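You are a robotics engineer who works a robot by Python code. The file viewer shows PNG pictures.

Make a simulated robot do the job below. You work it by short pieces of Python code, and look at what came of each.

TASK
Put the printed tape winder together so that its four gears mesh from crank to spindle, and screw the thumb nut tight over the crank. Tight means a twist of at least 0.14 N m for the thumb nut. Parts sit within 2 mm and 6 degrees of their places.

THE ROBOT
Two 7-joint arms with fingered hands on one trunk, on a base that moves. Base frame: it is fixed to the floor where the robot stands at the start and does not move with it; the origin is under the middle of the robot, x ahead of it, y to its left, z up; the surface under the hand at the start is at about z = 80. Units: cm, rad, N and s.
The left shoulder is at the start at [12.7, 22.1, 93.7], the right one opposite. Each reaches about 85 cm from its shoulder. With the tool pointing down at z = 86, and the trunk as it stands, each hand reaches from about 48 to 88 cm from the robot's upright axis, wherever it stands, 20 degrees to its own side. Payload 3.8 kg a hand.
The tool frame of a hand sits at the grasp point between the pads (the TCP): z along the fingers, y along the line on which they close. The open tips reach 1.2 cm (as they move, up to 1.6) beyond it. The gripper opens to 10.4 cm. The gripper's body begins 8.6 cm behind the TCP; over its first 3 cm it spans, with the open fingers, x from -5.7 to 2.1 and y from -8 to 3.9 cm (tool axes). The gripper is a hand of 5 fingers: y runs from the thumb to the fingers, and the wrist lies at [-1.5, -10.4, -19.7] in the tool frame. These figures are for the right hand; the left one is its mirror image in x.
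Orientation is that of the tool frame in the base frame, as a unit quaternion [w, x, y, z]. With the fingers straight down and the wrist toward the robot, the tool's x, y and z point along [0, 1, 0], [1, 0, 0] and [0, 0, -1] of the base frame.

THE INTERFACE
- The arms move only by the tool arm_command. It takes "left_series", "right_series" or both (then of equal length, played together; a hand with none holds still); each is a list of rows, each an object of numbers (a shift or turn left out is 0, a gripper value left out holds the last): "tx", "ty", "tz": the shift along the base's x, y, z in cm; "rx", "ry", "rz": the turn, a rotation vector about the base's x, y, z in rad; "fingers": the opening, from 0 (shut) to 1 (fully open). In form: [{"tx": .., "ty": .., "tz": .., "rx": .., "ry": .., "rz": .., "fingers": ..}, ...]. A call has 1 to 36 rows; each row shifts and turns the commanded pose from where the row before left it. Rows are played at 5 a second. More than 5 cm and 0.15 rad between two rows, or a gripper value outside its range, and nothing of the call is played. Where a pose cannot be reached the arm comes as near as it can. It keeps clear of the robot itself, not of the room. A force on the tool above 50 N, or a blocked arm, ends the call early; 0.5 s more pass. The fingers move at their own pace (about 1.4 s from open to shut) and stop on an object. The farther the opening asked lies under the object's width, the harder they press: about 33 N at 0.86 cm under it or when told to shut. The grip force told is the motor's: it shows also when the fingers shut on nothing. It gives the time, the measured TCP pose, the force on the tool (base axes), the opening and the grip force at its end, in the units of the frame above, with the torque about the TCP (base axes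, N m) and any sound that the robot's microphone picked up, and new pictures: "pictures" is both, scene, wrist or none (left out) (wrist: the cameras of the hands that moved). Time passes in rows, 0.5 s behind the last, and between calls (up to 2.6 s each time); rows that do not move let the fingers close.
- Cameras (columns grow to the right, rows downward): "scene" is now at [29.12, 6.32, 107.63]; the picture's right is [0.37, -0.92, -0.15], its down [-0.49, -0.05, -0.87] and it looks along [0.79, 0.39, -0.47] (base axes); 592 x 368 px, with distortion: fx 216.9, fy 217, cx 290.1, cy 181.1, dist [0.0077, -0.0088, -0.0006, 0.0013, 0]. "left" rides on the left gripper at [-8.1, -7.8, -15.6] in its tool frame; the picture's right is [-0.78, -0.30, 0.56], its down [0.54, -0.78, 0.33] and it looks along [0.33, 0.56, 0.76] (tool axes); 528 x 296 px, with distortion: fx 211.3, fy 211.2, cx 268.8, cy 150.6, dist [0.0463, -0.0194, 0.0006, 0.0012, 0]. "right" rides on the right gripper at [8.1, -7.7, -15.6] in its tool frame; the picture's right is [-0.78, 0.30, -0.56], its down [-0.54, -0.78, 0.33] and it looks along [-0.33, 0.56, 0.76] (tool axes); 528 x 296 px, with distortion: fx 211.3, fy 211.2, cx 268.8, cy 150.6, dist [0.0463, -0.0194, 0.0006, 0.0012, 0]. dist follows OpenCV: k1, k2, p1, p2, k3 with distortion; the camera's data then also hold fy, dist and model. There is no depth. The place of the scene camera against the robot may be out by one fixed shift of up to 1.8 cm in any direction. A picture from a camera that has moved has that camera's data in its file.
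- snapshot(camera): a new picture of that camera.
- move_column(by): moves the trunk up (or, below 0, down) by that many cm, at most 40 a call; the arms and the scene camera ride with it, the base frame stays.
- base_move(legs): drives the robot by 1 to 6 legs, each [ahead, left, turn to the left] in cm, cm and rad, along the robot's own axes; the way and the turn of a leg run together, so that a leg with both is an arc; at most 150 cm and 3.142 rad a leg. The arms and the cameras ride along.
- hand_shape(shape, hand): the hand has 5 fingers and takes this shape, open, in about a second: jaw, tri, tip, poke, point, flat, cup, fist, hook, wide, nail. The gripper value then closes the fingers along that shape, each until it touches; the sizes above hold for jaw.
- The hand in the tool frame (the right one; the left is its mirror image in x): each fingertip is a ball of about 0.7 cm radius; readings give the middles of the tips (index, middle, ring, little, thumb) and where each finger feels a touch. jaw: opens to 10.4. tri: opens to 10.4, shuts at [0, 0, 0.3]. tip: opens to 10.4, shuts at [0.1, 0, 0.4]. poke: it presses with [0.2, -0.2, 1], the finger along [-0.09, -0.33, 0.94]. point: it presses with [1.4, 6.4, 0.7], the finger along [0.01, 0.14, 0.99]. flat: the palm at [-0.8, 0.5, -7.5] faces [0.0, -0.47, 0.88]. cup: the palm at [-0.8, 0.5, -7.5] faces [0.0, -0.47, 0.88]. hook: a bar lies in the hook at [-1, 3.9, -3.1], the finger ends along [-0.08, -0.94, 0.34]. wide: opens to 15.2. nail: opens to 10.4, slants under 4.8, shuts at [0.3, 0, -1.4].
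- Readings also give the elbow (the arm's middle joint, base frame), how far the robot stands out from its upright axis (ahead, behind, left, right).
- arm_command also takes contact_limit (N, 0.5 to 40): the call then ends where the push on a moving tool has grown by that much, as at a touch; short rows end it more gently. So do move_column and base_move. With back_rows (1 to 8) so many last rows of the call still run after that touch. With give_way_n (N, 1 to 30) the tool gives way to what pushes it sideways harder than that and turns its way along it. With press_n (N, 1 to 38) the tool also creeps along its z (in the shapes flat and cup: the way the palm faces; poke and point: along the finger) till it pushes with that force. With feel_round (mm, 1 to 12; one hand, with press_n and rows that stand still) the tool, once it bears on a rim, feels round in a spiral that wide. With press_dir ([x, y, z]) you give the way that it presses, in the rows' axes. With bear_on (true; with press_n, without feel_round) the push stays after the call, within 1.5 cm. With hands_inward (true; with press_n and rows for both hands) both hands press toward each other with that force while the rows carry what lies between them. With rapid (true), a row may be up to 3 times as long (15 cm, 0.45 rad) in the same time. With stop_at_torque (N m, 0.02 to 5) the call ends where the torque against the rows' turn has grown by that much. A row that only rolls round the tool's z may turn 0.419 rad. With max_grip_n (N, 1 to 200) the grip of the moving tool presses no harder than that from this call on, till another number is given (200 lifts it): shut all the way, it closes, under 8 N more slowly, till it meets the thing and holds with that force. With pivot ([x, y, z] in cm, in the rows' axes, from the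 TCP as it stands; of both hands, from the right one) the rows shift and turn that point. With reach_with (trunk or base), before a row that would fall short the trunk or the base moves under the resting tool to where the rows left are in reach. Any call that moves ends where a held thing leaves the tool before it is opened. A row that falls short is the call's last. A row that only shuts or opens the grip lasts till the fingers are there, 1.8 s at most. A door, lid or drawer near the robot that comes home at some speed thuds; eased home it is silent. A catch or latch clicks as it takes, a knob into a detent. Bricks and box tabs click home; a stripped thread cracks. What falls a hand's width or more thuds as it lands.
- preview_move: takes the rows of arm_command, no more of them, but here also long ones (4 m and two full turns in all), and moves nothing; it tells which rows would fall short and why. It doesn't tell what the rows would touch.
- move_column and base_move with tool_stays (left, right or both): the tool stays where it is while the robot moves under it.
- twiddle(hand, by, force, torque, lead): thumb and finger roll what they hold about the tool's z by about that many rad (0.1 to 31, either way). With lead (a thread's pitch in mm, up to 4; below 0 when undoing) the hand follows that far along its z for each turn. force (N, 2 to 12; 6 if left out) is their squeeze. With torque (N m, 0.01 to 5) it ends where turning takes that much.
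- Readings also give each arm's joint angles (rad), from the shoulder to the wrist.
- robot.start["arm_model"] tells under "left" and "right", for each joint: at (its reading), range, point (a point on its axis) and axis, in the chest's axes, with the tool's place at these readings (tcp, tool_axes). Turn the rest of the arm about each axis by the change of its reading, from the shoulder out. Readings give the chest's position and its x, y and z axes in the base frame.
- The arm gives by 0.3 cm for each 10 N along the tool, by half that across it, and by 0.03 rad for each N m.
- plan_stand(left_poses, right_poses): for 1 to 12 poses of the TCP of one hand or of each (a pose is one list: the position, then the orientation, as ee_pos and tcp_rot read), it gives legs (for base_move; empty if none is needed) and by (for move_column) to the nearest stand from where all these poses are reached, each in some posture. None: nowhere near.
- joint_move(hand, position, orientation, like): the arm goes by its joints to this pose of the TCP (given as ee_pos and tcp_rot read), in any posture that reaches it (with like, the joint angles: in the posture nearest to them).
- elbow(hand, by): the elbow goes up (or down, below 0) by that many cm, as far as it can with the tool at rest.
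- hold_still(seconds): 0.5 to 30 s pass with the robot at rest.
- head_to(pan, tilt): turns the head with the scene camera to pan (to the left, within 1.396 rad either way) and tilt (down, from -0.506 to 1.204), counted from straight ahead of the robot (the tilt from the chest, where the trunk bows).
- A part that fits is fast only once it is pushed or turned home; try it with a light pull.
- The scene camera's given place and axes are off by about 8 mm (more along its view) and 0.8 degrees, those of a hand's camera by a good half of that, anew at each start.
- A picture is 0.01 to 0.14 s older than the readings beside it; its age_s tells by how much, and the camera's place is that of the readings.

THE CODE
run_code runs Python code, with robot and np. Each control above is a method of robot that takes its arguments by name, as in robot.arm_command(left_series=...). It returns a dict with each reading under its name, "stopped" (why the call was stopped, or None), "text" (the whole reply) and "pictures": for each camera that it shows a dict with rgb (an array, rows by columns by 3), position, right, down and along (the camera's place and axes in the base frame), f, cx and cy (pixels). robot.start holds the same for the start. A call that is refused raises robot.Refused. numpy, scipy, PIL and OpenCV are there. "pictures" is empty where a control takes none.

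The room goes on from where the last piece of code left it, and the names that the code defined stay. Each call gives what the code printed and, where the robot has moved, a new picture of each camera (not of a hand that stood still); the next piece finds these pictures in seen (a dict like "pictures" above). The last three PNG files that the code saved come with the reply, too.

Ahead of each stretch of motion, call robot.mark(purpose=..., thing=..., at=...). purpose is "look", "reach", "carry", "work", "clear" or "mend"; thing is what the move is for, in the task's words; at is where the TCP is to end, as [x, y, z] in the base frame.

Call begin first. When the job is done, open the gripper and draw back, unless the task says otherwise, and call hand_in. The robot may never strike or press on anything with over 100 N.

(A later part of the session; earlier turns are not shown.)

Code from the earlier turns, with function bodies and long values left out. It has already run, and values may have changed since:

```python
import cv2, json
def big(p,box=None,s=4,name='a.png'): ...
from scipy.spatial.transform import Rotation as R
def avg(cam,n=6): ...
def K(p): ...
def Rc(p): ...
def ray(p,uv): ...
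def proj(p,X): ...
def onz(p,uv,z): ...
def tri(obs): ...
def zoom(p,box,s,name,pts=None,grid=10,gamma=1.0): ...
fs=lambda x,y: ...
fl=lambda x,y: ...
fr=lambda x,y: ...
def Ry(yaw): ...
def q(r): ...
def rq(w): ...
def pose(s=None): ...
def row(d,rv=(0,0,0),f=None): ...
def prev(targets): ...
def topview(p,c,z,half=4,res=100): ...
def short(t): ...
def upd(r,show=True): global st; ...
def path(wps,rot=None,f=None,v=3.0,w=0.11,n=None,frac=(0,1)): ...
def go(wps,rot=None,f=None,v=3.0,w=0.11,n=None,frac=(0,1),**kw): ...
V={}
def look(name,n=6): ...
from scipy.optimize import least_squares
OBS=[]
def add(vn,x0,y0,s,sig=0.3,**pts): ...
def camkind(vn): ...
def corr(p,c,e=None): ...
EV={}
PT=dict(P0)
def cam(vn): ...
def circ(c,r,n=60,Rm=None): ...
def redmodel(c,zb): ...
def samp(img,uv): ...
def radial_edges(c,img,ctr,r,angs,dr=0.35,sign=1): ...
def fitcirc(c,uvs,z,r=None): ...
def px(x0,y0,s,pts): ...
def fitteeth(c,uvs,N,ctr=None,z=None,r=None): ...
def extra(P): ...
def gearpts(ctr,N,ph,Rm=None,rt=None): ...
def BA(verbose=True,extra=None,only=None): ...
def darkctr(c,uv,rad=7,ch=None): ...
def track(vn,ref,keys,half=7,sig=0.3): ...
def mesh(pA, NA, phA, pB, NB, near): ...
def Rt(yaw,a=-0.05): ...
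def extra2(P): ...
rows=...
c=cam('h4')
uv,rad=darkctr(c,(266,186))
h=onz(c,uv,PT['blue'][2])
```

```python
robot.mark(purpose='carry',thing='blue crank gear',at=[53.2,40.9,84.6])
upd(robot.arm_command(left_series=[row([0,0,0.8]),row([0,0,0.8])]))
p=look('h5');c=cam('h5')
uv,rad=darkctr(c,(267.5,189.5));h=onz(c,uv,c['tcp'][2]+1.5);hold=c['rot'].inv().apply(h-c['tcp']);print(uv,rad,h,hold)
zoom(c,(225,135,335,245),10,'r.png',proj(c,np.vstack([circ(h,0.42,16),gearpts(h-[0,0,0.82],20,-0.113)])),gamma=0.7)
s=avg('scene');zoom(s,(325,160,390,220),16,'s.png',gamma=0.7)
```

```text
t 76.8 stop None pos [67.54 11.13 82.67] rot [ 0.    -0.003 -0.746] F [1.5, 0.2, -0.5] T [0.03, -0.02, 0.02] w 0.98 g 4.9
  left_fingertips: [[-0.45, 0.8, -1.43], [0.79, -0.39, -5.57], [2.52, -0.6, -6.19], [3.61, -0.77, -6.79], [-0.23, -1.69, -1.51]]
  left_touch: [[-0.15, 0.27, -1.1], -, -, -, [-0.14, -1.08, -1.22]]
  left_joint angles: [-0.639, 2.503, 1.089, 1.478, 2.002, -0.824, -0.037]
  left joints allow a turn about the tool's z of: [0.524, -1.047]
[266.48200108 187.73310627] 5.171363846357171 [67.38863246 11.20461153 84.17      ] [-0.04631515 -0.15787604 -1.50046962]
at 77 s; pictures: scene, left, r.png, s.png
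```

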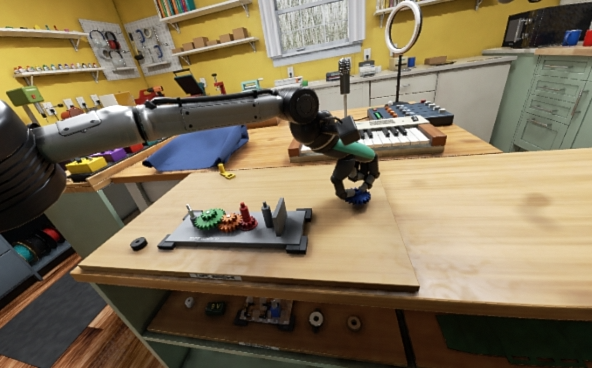

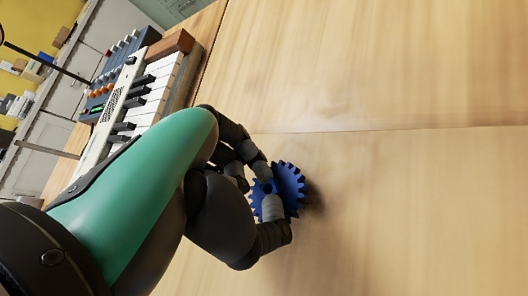

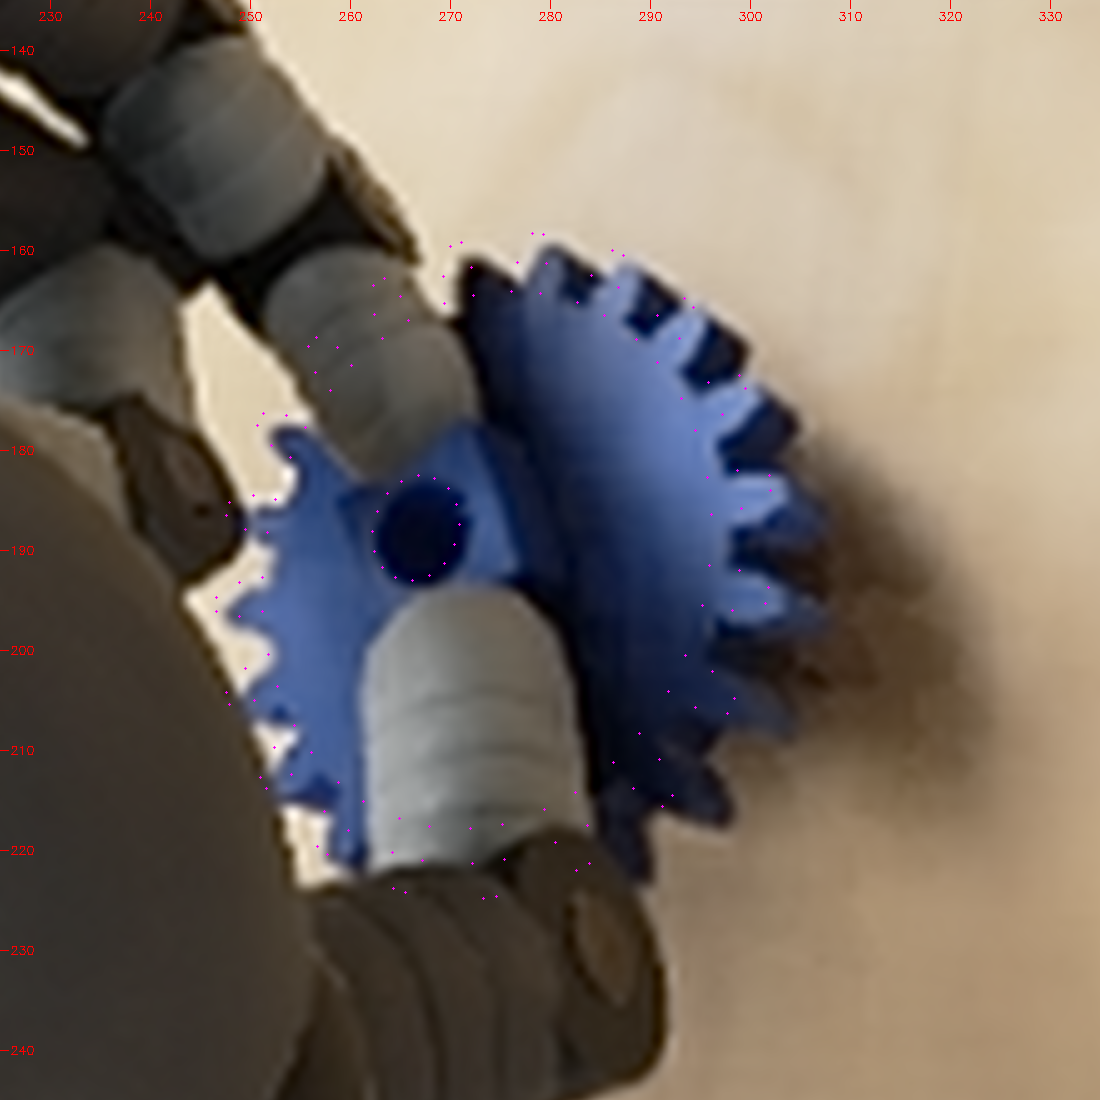

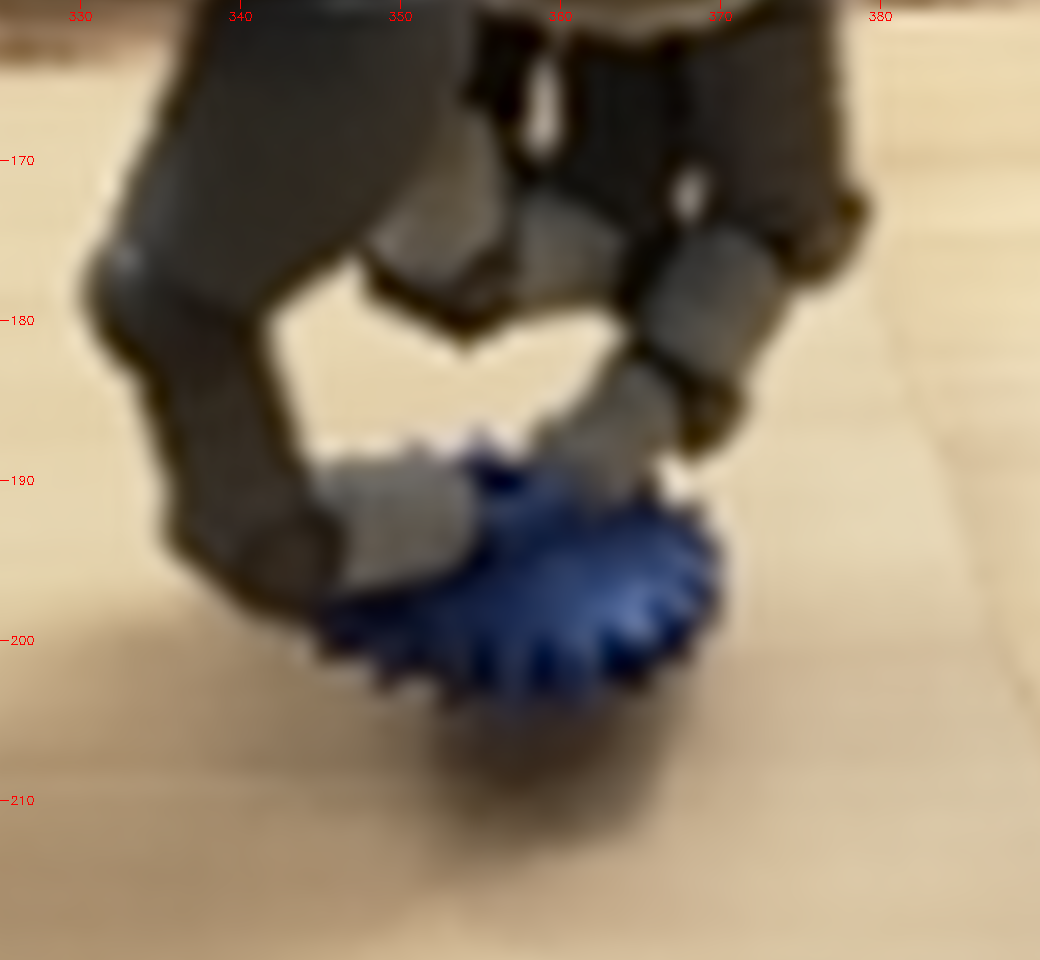

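```python
def gearpoly(N,ph,rt=None):
    rt=rt or (N+2)*0.125-0.06;rr=N*0.125-0.27;P=[]
    for k in range(N):
        a=ph+k*2*np.pi/N;u=np.array([np.cos(a),np.sin(a)]);v=np.array([-u[1],u[0]])
        for r_,w in((rr,-.185),((rr+rt)/2,-.16),(rt,-.055),(rt,.055),((rr+rt)/2,.16),(rr,.185)):P.append(r_*u+w*v)
    return np.array(P)
from scipy.ndimage import gaussian_filter, binary_erosion, binary_dilation
def prism_mask(c,polys,Rm,t,box,ss=6):
    x0,y0,x1,y1=box;m=np.zeros(((y1-y0)*ss,(x1-x0)*ss),np.uint8)
    for P,za,zb in polys:
        A=(proj(c,Rm.apply(np.c_[P,np.full(len(P),za)])+t)-[x0-.5,y0-.5])*ss-.5;B=(proj(c,Rm.apply(np.c_[P,np.full(len(P),zb)])+t)-[x0-.5,y0-.5])*ss-.5
        A=np.round(A*16).astype(np.int32);B=np.round(B*16).astype(np.int32)
        cv2.fillPoly(m,[A],255,shift=4);cv2.fillPoly(m,[B],255,shift=4)
        for i in range(len(P)):
            j=(i+1)%len(P);cv2.fillConvexPoly(m,cv2.convexHull(np.array([A[i],A[j],B[j],B[i]])),255,shift=4)
    return gaussian_filter(cv2.resize(m.astype(np.float32)/255,(x1-x0,y1-y0),interpolation=cv2.INTER_AREA),0.6)
def pnp(c,X,uv,Rm,t,w=None,prior=None):
    w=np.ones(len(X)) if w is None else np.array(w)
    def f(x):
        r=((proj(c,(R.from_rotvec(x[3:])*Rm).apply(X)+t+x[:3])-uv)*w[:,None]).ravel()
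        return r if prior is None else np.r_[r,x*prior]
    so=least_squares(f,np.zeros(6),loss='soft_l1');sd=np.sqrt(np.diag(np.linalg.inv(so.jac.T@so.jac)))*0.4
    return R.from_rotvec(so.x[3:])*Rm,t+so.x[:3],np.sqrt(np.mean(so.fun**2)),sd
def bluepose(c,tips,hole,Rm,t,prior=None):
    ks=np.arange(20)*np.pi/10;M=np.c_[2.69*np.cos(ks),2.69*np.sin(ks),np.full(20,-0.82)]
    pr=proj(c,Rm.apply(M)+t);idx=[np.argmin(np.linalg.norm(pr-u,axis=1)) for u in tips]
    return pnp(c,np.vstack([M[idx],[0,0,0]]),np.vstack([tips,hole]),Rm,t,[1]*len(idx)+[2],prior)
c=cam('h5')
tp=px(225,135,10,[(787,498),(787,602),(755,392),(700,315),(625,263),(545,246),(466,257),(272,432),(226,612),(245,700),(278,788),(338,866)])
Rb,tb,e,sd=bluepose(c,tp,px(225,135,10,[(421,530)])[0],R.from_rotvec([0,0,-0.742]),h)
print(Rb.as_rotvec(),Rb.apply([0,0,1]),tb,e,sd,c['rot'].inv().apply(tb-c['tcp']),c['rot'].inv().apply(Rb.apply([0,0,1])))
def blueov(Rb,tb):
    G=gearpoly(20,0);sq=np.array([[1,1],[1,-1],[-1,-1],[-1,1]])*0.68
    return Rb.apply(np.vstack([np.c_[G,np.full(len(G),-0.82)],np.c_[G,np.full(len(G),-1.52)][2::6],np.c_[sq,np.zeros(4)],circ([0,0,0],0.42,20)]))+tb
zoom(c,(240,150,315,230),14,'r.png',proj(c,blueov(Rb,tb)),gamma=0.6)
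s=avg('scene');V['s5']=s;zoom(cam('s5'),(335,175,380,215),20,'s.png',proj(cam('s5'),blueov(Rb,tb)),gamma=0.7)
```

```text
[ 0.00444622  0.00236629 -0.73711305] [ 0.00059193 -0.0048877   0.99998788] [67.23320859 11.22540451 84.18717096] 0.5094340293744611 [0.052359   0.01435194 0.08293368 0.01128273 0.01378833 0.0058737 ] [-0.13645196 -0.28613087 -1.51807138] [-0.00215951  0.00638483 -0.99997728]
at 77 s; pictures: r.png, s.png
```

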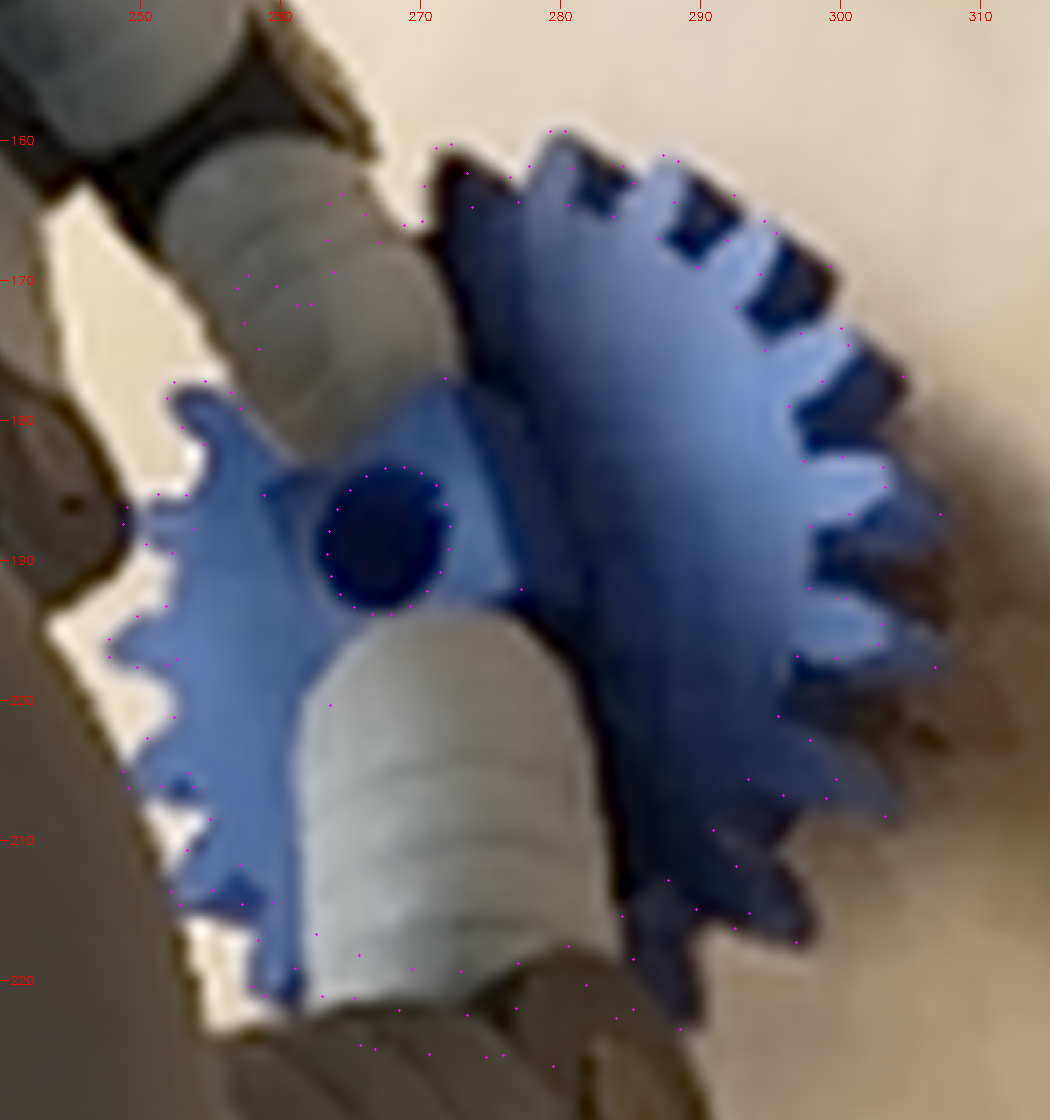

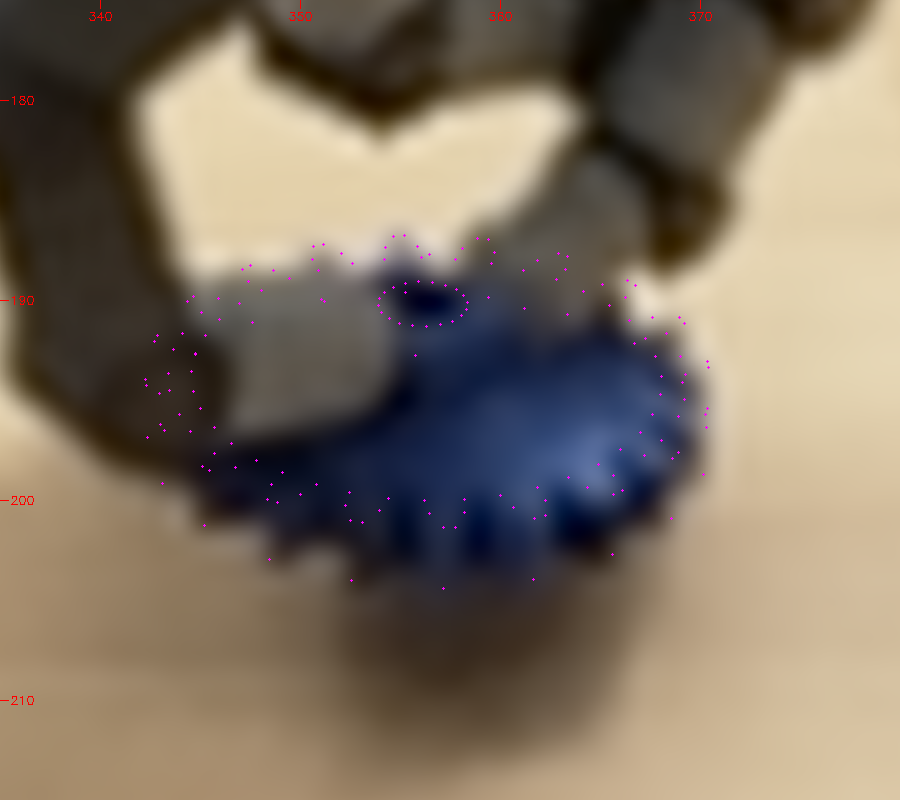

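```python
hold=np.array([-0.14,-0.29,-1.52]);yaw=0.096
T=PT['p1']-Ry(yaw).apply(hold);T[2]=88.1;print(T)
robot.mark(purpose='carry',thing='blue crank gear',at=[T[0],T[1],84.5])
rows=path([[67.2,12,85],[64.5,19,88.4],[57.5,34,89.6],T+[0.3,-0.5,1.0],T],yaw,v=2.2,frac=(0.0,0.9))
print(len(rows),short(robot.preview_move(left_series=rows)['text']))
upd(robot.arm_command(left_series=rows))
p=look('i1');c=cam('i1')
hh=c['tcp']+c['rot'].apply(hold)
zoom(c,(235,130,365,250),9,'l.png',proj(c,np.vstack([blueov(R.from_rotvec([0,0,0.105]),hh),circ(PT['p2'],0.3,12),circ(PT['p3'],0.3,12)])),gamma=0.8)
```

```text
[53.09602778 40.7946003  88.1       ]
23 every row is in reach
t 82.0 stop None pos [52.99 40.92 88.09] rot [-0.003  0.     0.102] F [-0.3, 0.4, 0.1] T [-0.01, 0.01, 0.0] w 0.84 g 4.8
  left_fingertips: [[-0.44, 0.83, -1.29], [0.76, -0.29, -5.64], [2.55, -0.49, -6.33], [3.6, -0.54, -6.85], [-0.25, -1.74, -1.42]]
  left_touch: [[-0.13, 0.18, -1.16], -, -, -, [-0.22, -1.23, -1.45]]
  left_joint angles: [0.084, 1.571, 0.775, 2.016, 1.419, -1.417, 0.538]
  left joints allow a turn about the tool's z of: [2.618, -2.618]
at 82 s; pictures: scene, left, l.png
```

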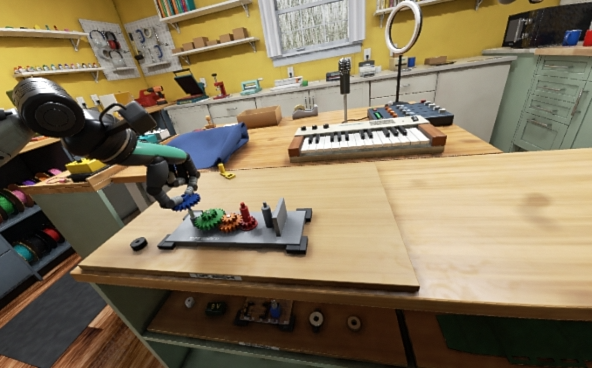

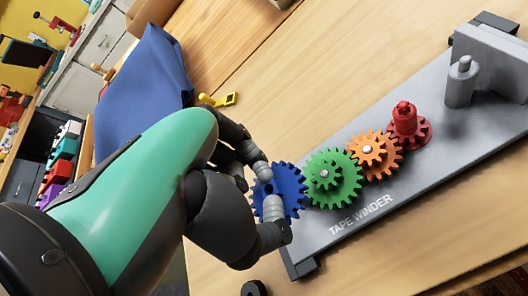

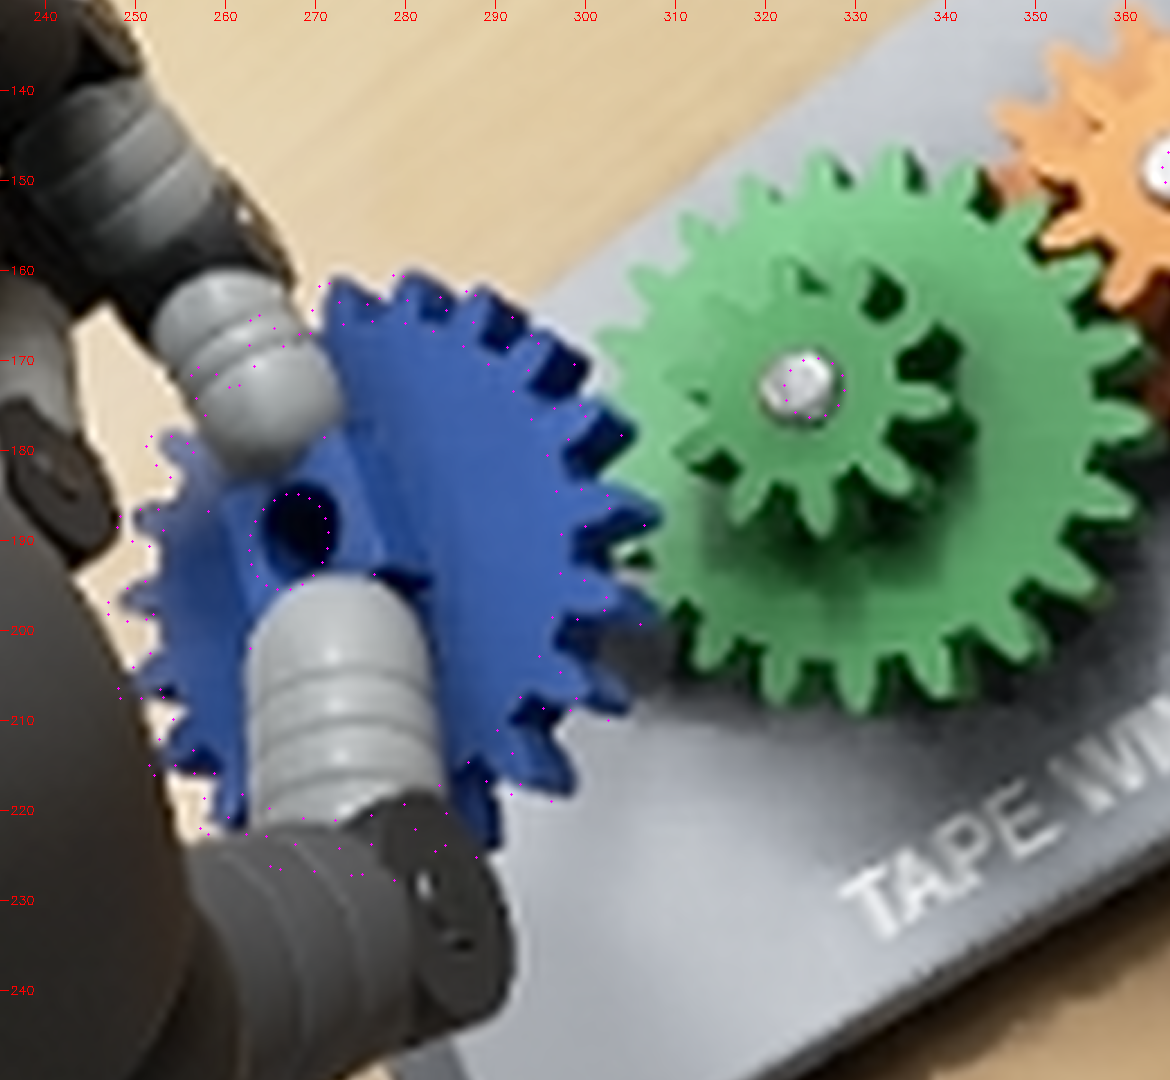

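```python
track('i1','f5',['cFL','p2','p3','red4','roller'],half=4)
c=cam('i1')
zoom(c,(240,150,315,230),14,'r.png',gamma=0.7)
zoom(c,(350,40,490,165),8,'l.png',proj(c,[PT[k] for k in('p3','red4','roller')]),gamma=0.8)
zoom(c,(230,240,330,296),10,'s.png',proj(c,[PT[k] for k in('cFL','nut')]),gamma=0.8)
```

```text
cFL [-1.64 -0.93] 0.99
p2 [-1.45 -0.94] 0.91
p3 [-2.21 -0.22] 0.969
red4 [-3.31 -0.02] 0.943
roller [-3.21  0.  ] 0.637
at 82 s; pictures: r.png, l.png, s.png
```

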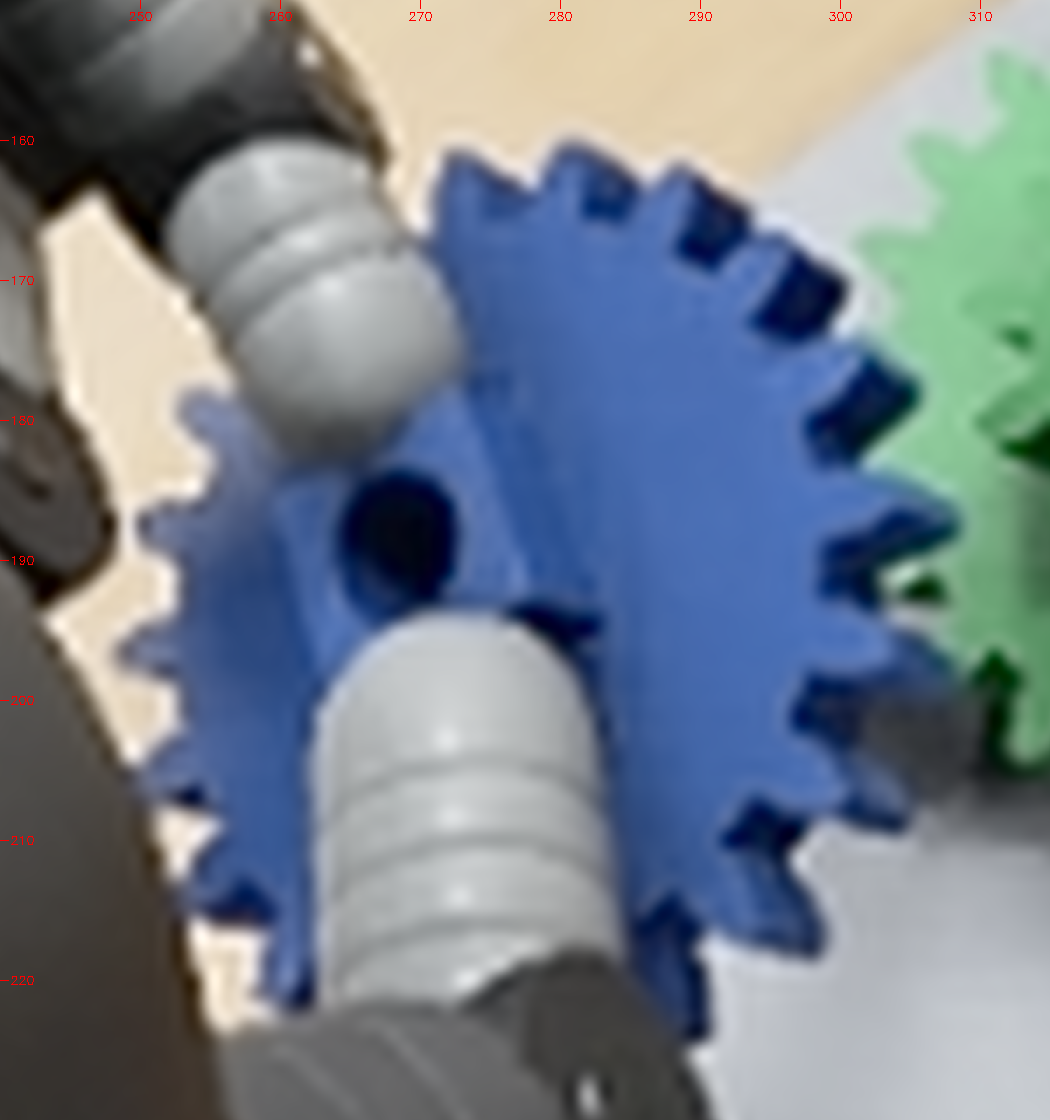

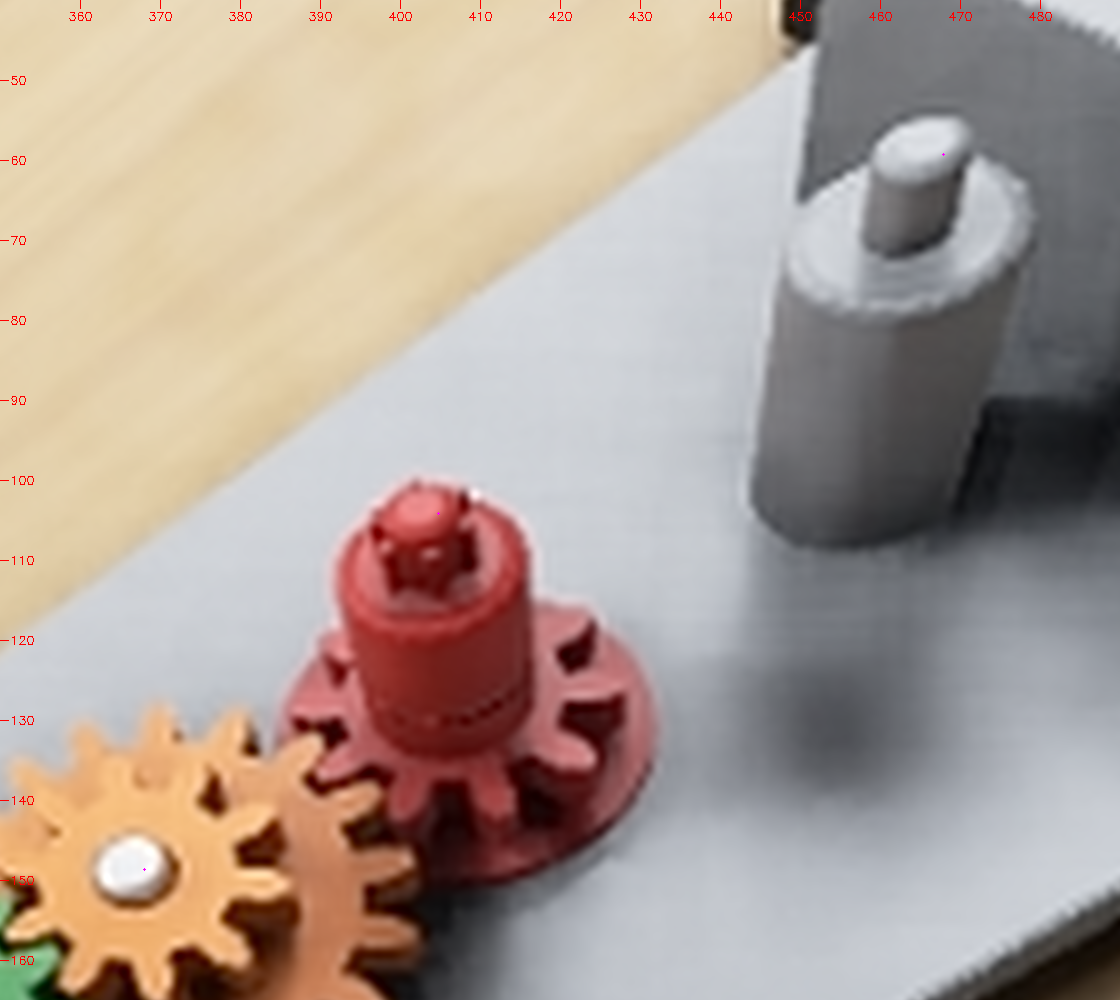

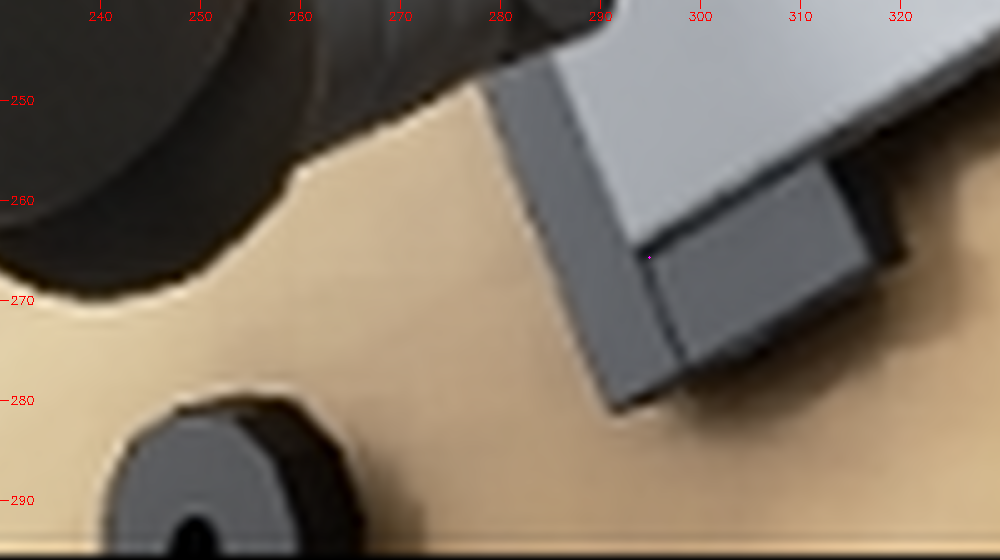

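```python
OBS[:]=[o for o in OBS if not(o[1]=='i1' and o[0] in('p3','red4'))]
add('i1',350,40,8,0.4,p3=(130,866),red4=(418,509),roller=(921,148))
add('i1',235,130,9,p2=(797,385))
add('i1',230,240,10,0.6,nut=(195,545))
BA(extra=extra2,only=['i1','p1','p2','p3','p4','nut'])
c=cam('i1')
tp=px(240,150,14,[(895,492),(895,648),(845,792),(855,347),(775,236),(675,165),(563,143),(452,152),(183,398),(138,520),(118,655),(137,775),(192,890),(272,992)])
Rb,tb,e,sd=bluepose(c,tp,px(240,150,14,[(398,546)])[0],R.from_rotvec([0,0,0.105]),c['tcp']+EV['i1'][:3]+c['rot'].apply(hold),prior=np.array([0,0,0.4/0.05,0,0,0]))
print(Rb.as_rotvec(),tb,e,sd);bot=tb+Rb.apply([0,0,-1.53]);print('bottom',bot,PT['p1']-bot)
gp=fitteeth(c,px(235,130,9,[(950,400),(908,492),(822,537),(735,522),(680,458),(933,312),(868,260),(785,258)]),10,np.r_[PT['p2'][:2],85.5]);print(gp,mesh(PT['p2'],10,gp[0][4],PT['p1'],20,0.1))
zoom(c,(240,150,315,230),14,'r.png',proj(c,blueov(Rb,tb)),gamma=0.7)
```

```text
cost 74.8 307 L [-0.2499  0.2417  0.8529 -0.0011  0.0043 -0.0028]
i1 [-0.0916 -0.0996 -0.0466  0.0008  0.0006  0.001 ]
nut [46.12 49.69 82.47] maxerr 1.0
p1 [52.83 40.64 87.47] maxerr 0.5
p2 [53.59 36.93 85.61] maxerr 0.5
p3 [54.38 32.98 84.74] maxerr 0.8
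p4 [55.08 29.49 84.35] maxerr 0.2
[-0.00529758 -0.00401736  0.10328964] [52.69114397 40.55914035 89.46654222] 0.31125191629421234 [0.02355589 0.02551102 0.04993114 0.0085969  0.01029005 0.00456443]
bottom [52.69769778 40.55136668 87.936576  ] [ 0.13132335  0.08916781 -0.46248779]
(array([53.58976906, 36.93328791, 85.44529446,  1.44502786, -0.22827678]), np.float64(0.3215565376867688)) 0.10357656815786453
at 82 s; pictures: r.png
```

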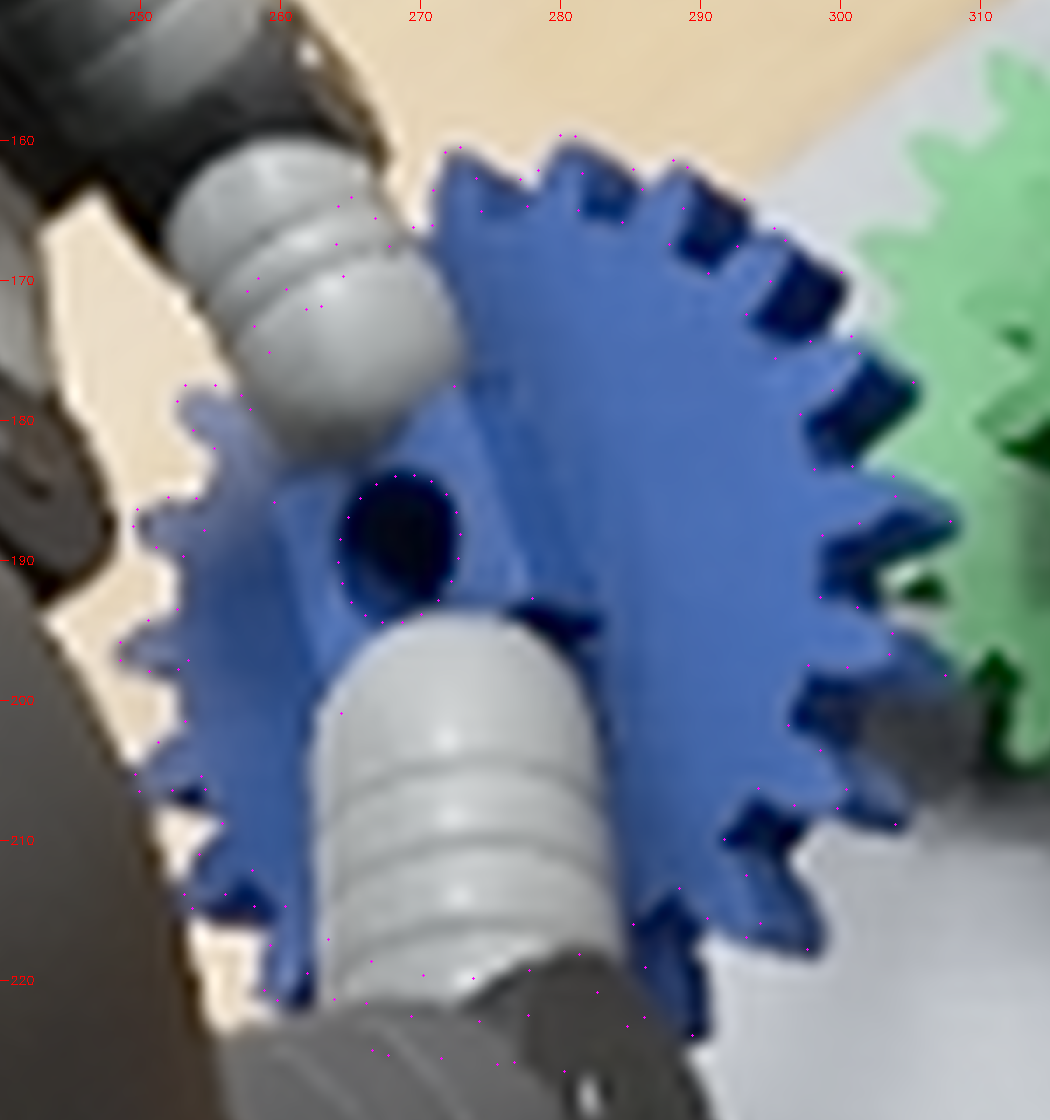

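```python
rows=[row([0.1,0.07,-0.1]),row([0,0,-0.15]),row([0,0,-0.2]),row([0,0,-0.2])]+[row([0,0,-0.28])]*11
print(sum(r['tz'] for r in rows))
upd(robot.arm_command(left_series=rows,contact_limit=2.8))
p=look('i2');c=cam('i2')
zoom(c,(235,125,365,245),9,'l.png',proj(c,np.vstack([circ(PT['p1'],0.3,12),circ(PT['p2'],0.3,12),circ(PT['p3'],0.3,12)])),gamma=0.8)
```

```text
-3.7300000000000004
t 84.6 stop stopped in row 10 (left hand): the force on the tool changed by as much as was asked; the commanded pose now lies on the row's line, as far along as the tool got pos [53.01 40.9  86.39] rot [-0.003  0.     0.102] F [0.6, 0.3, 0.8] T [0.03, -0.02, 0.01] w 0.92 g 5.0
  left_fingertips: [[-0.38, 0.83, -1.46], [0.76, -0.29, -5.64], [2.55, -0.49, -6.33], [3.6, -0.54, -6.85], [-0.25, -1.74, -1.42]]
  left_touch: [[-0.25, 0.27, -1.02], -, -, -, [-0.3, -1.28, -1.4]]
  left_joint angles: [0.073, 1.536, 0.752, 2.037, 1.382, -1.4, 0.539]
  left joints allow a turn about the tool's z of: [2.967, -2.793]
  stopped in row 10 (left hand): the force on the tool changed by as much as was asked; the commanded pose now lies on the row's line, as far along as the tool got
at 85 s; pictures: scene, left, l.png
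```

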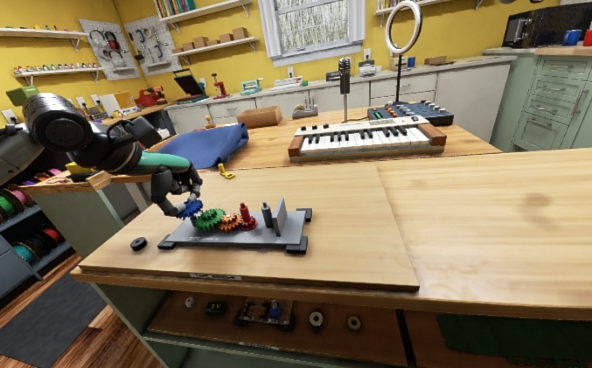

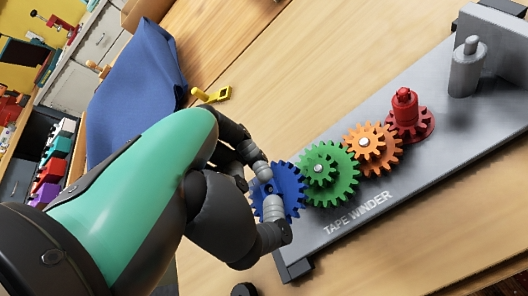

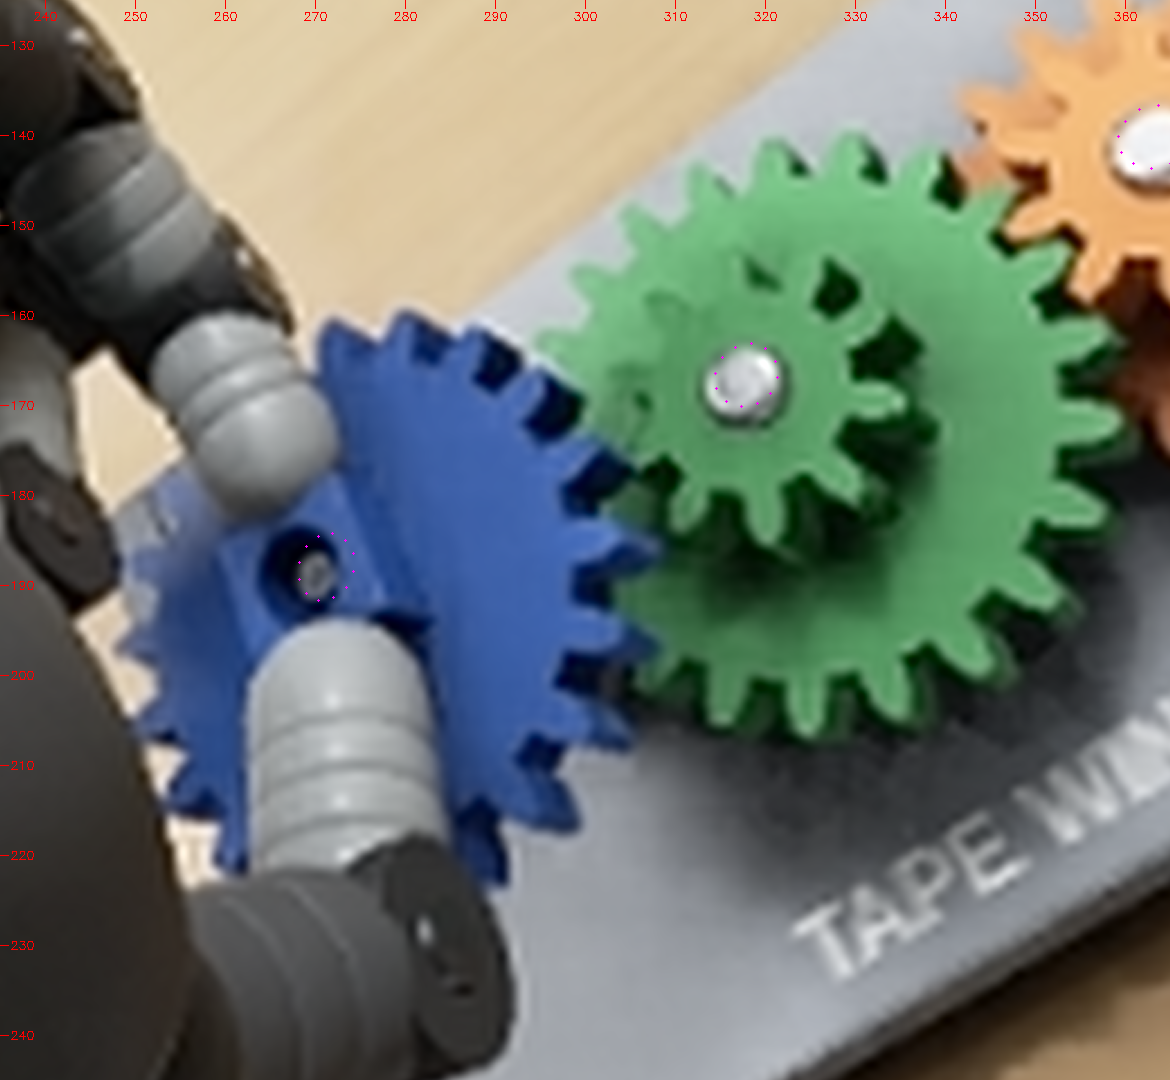

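```python
track('i2','i1',['cFL','p2','p3','red4','roller'],half=4)
BA(extra=extra2,only=['i1','i2','p1','p2'])
c=cam('i2')
tp=px(235,125,9,[(617,538),(620,637),(588,730),(590,443),(538,372),(472,328),(400,312),(330,320),(130,558),(116,643),(131,720),(165,793),(217,858)])
Rb,tb,e,sd=bluepose(c,tp,px(235,125,9,[(298,572)])[0],R.from_rotvec([0,0,0.105]),c['tcp']+EV['i2'][:3]+c['rot'].apply(hold),prior=np.array([0,0,0.4/0.05,0,0,0]))
print(Rb.as_rotvec(),tb,e,sd);bot=tb+Rb.apply([0,0,-1.53]);print('bottom',bot,PT['p1']-bot)
zoom(c,(255,175,285,202),36,'r.png',proj(c,np.vstack([blueov(Rb,tb),circ(PT['p1'],0.3,30),circ(PT['p1'],0.22,30)])),gamma=0.55)
```

```text
cFL [-0.41  0.91] 0.985
p2 [-0.26  1.1 ] 0.973
p3 [0.07 0.99] 0.985
red4 [-0.03  0.7 ] 0.974
roller [ 0.41 -0.07] 0.978
cost 77.3 317 L [-0.2459  0.2367  0.8494 -0.0009  0.0045 -0.0028]
i1 [-0.1001 -0.096  -0.039   0.0005  0.0005  0.0008]
i2 [ 0.0675 -0.0304 -0.0383  0.0013 -0.0001  0.0002]
p1 [52.82 40.64 87.48] maxerr 0.5
p2 [53.58 36.94 85.6 ] maxerr 0.4
[ 0.00364364 -0.0235996   0.10687141] [52.78030678 40.69216796 87.79082556] 0.3502165311288571 [0.02331087 0.02501002 0.04779741 0.00929194 0.01169243 0.00500353]
bottom [52.81604446 40.69965908 86.26126134] [ 0.00853937 -0.05629437  1.21541529]
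at 85 s; pictures: r.png
```

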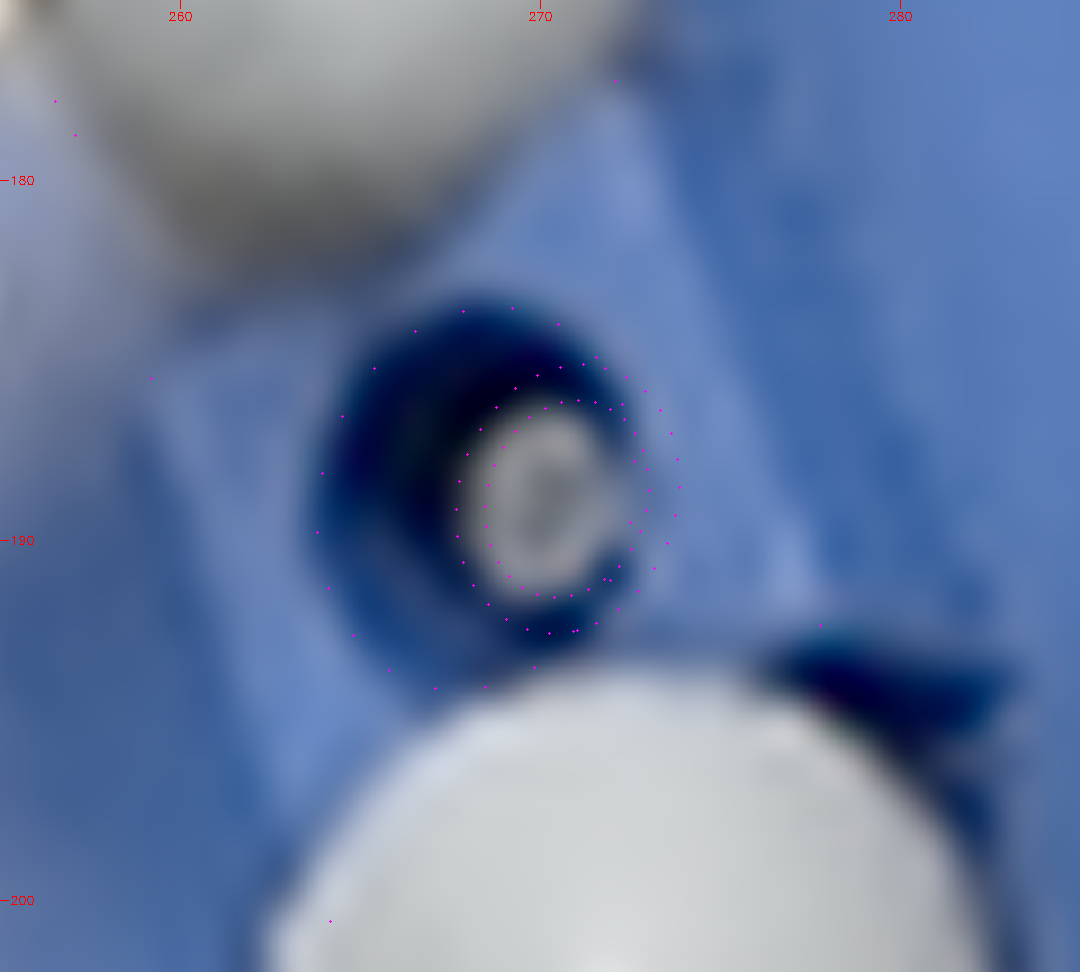

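```python
rows=[row([0,-0.05,0]),row([0,0,0]),row([0.05,0.05,0]),row([-0.05,0.04,0]),row([-0.05,-0.04,0]),row([0.05,-0.02,0])]+[row([0,0,0])]*4
upd(robot.arm_command(left_series=rows,press_n=4))
p=look('i3');c=cam('i3')
zoom(c,(235,125,365,245),9,'l.png',proj(c,np.vstack([circ(PT['p1'],0.3,12),circ(PT['p2'],0.3,12),circ(PT['p3'],0.3,12)])),gamma=0.8)
```

```text
t 86.9 stop None pos [53.24 40.98 85.1 ] rot [-0.003  0.     0.102] F [1.7, 0.1, 0.5] T [-0.01, -0.01, 0.0] w 0.94 g 5.0
  left_mean force: [1.33, 0.38, 0.48]
  left_fingertips: [[-0.44, 0.72, -1.36], [0.76, -0.29, -5.64], [2.55, -0.49, -6.33], [3.6, -0.54, -6.85], [-0.15, -1.76, -1.49]]
  left_touch: [[-0.23, 0.29, -1.12], -, -, -, [-0.19, -1.13, -1.28]]
  left_joint angles: [0.065, 1.517, 0.737, 2.051, 1.358, -1.384, 0.543]
  left joints allow a turn about the tool's z of: [2.967, -2.793]
at 87 s; pictures: scene, left, l.png
```

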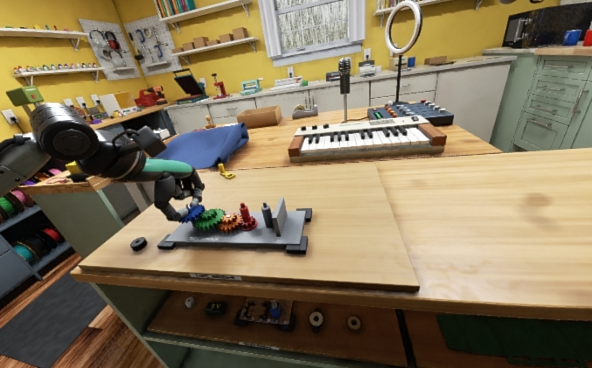

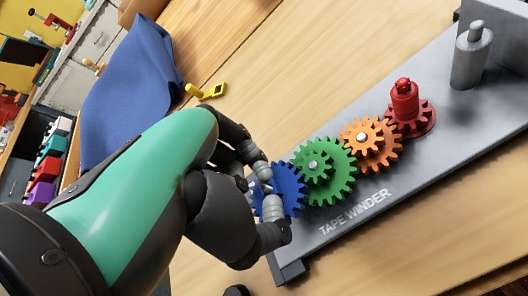

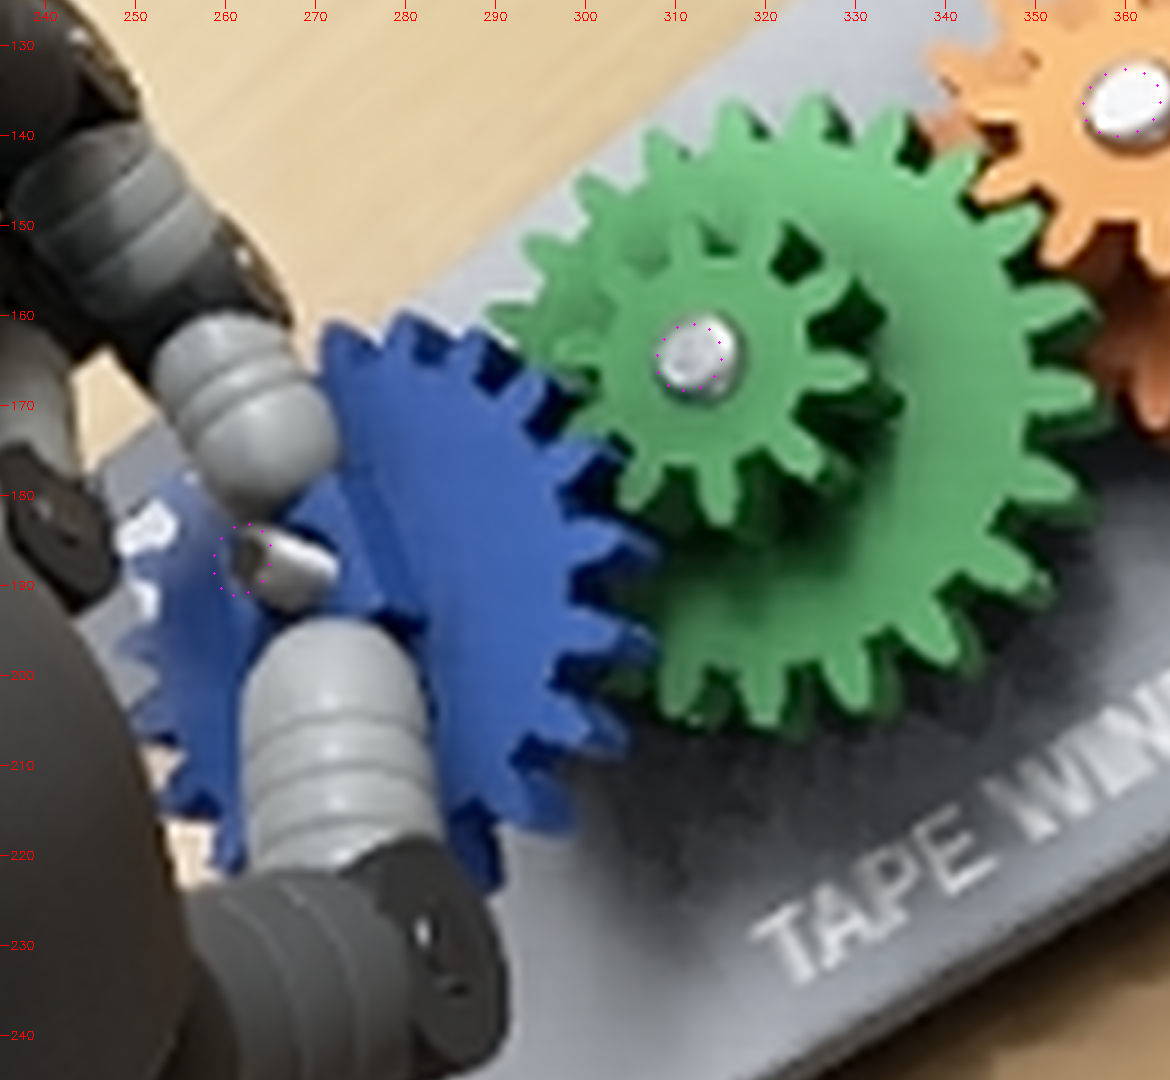

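```python
upd(robot.arm_command(left_series=[row([0.03,0,-0.18])]+[row([0,0,-0.16])]*5,contact_limit=3.0))
p=look('i4');c=cam('i4')
zoom(c,(235,125,365,245),9,'l.png',proj(c,np.vstack([circ(PT['p1'],0.3,12),circ(PT['p2'],0.3,12),circ(PT['p3'],0.3,12)])),gamma=0.8)
```

```text
t 88.6 stop stopped in row 6 (left hand): the force on the tool changed by as much as was asked; the commanded pose now lies on the row's line, as far along as the tool got pos [53.13 40.88 84.74] rot [-0.003  0.     0.102] F [1.1, 1.4, 1.4] T [0.01, -0.01, 0.04] w 0.96 g 4.9
  left_fingertips: [[-0.37, 0.74, -1.38], [0.76, -0.29, -5.64], [2.55, -0.49, -6.33], [3.6, -0.54, -6.85], [-0.15, -1.76, -1.49]]
  left_touch: [[-0.16, 0.33, -1.08], -, -, -, [-0.18, -1.15, -1.31]]
  left_joint angles: [0.061, 1.506, 0.728, 2.058, 1.344, -1.375, 0.545]
  left joints allow a turn about the tool's z of: [3.142, -2.793]
  stopped in row 6 (left hand): the force on the tool changed by as much as was asked; the commanded pose now lies on the row's line, as far along as the tool got
at 89 s; pictures: scene, left, l.png
```

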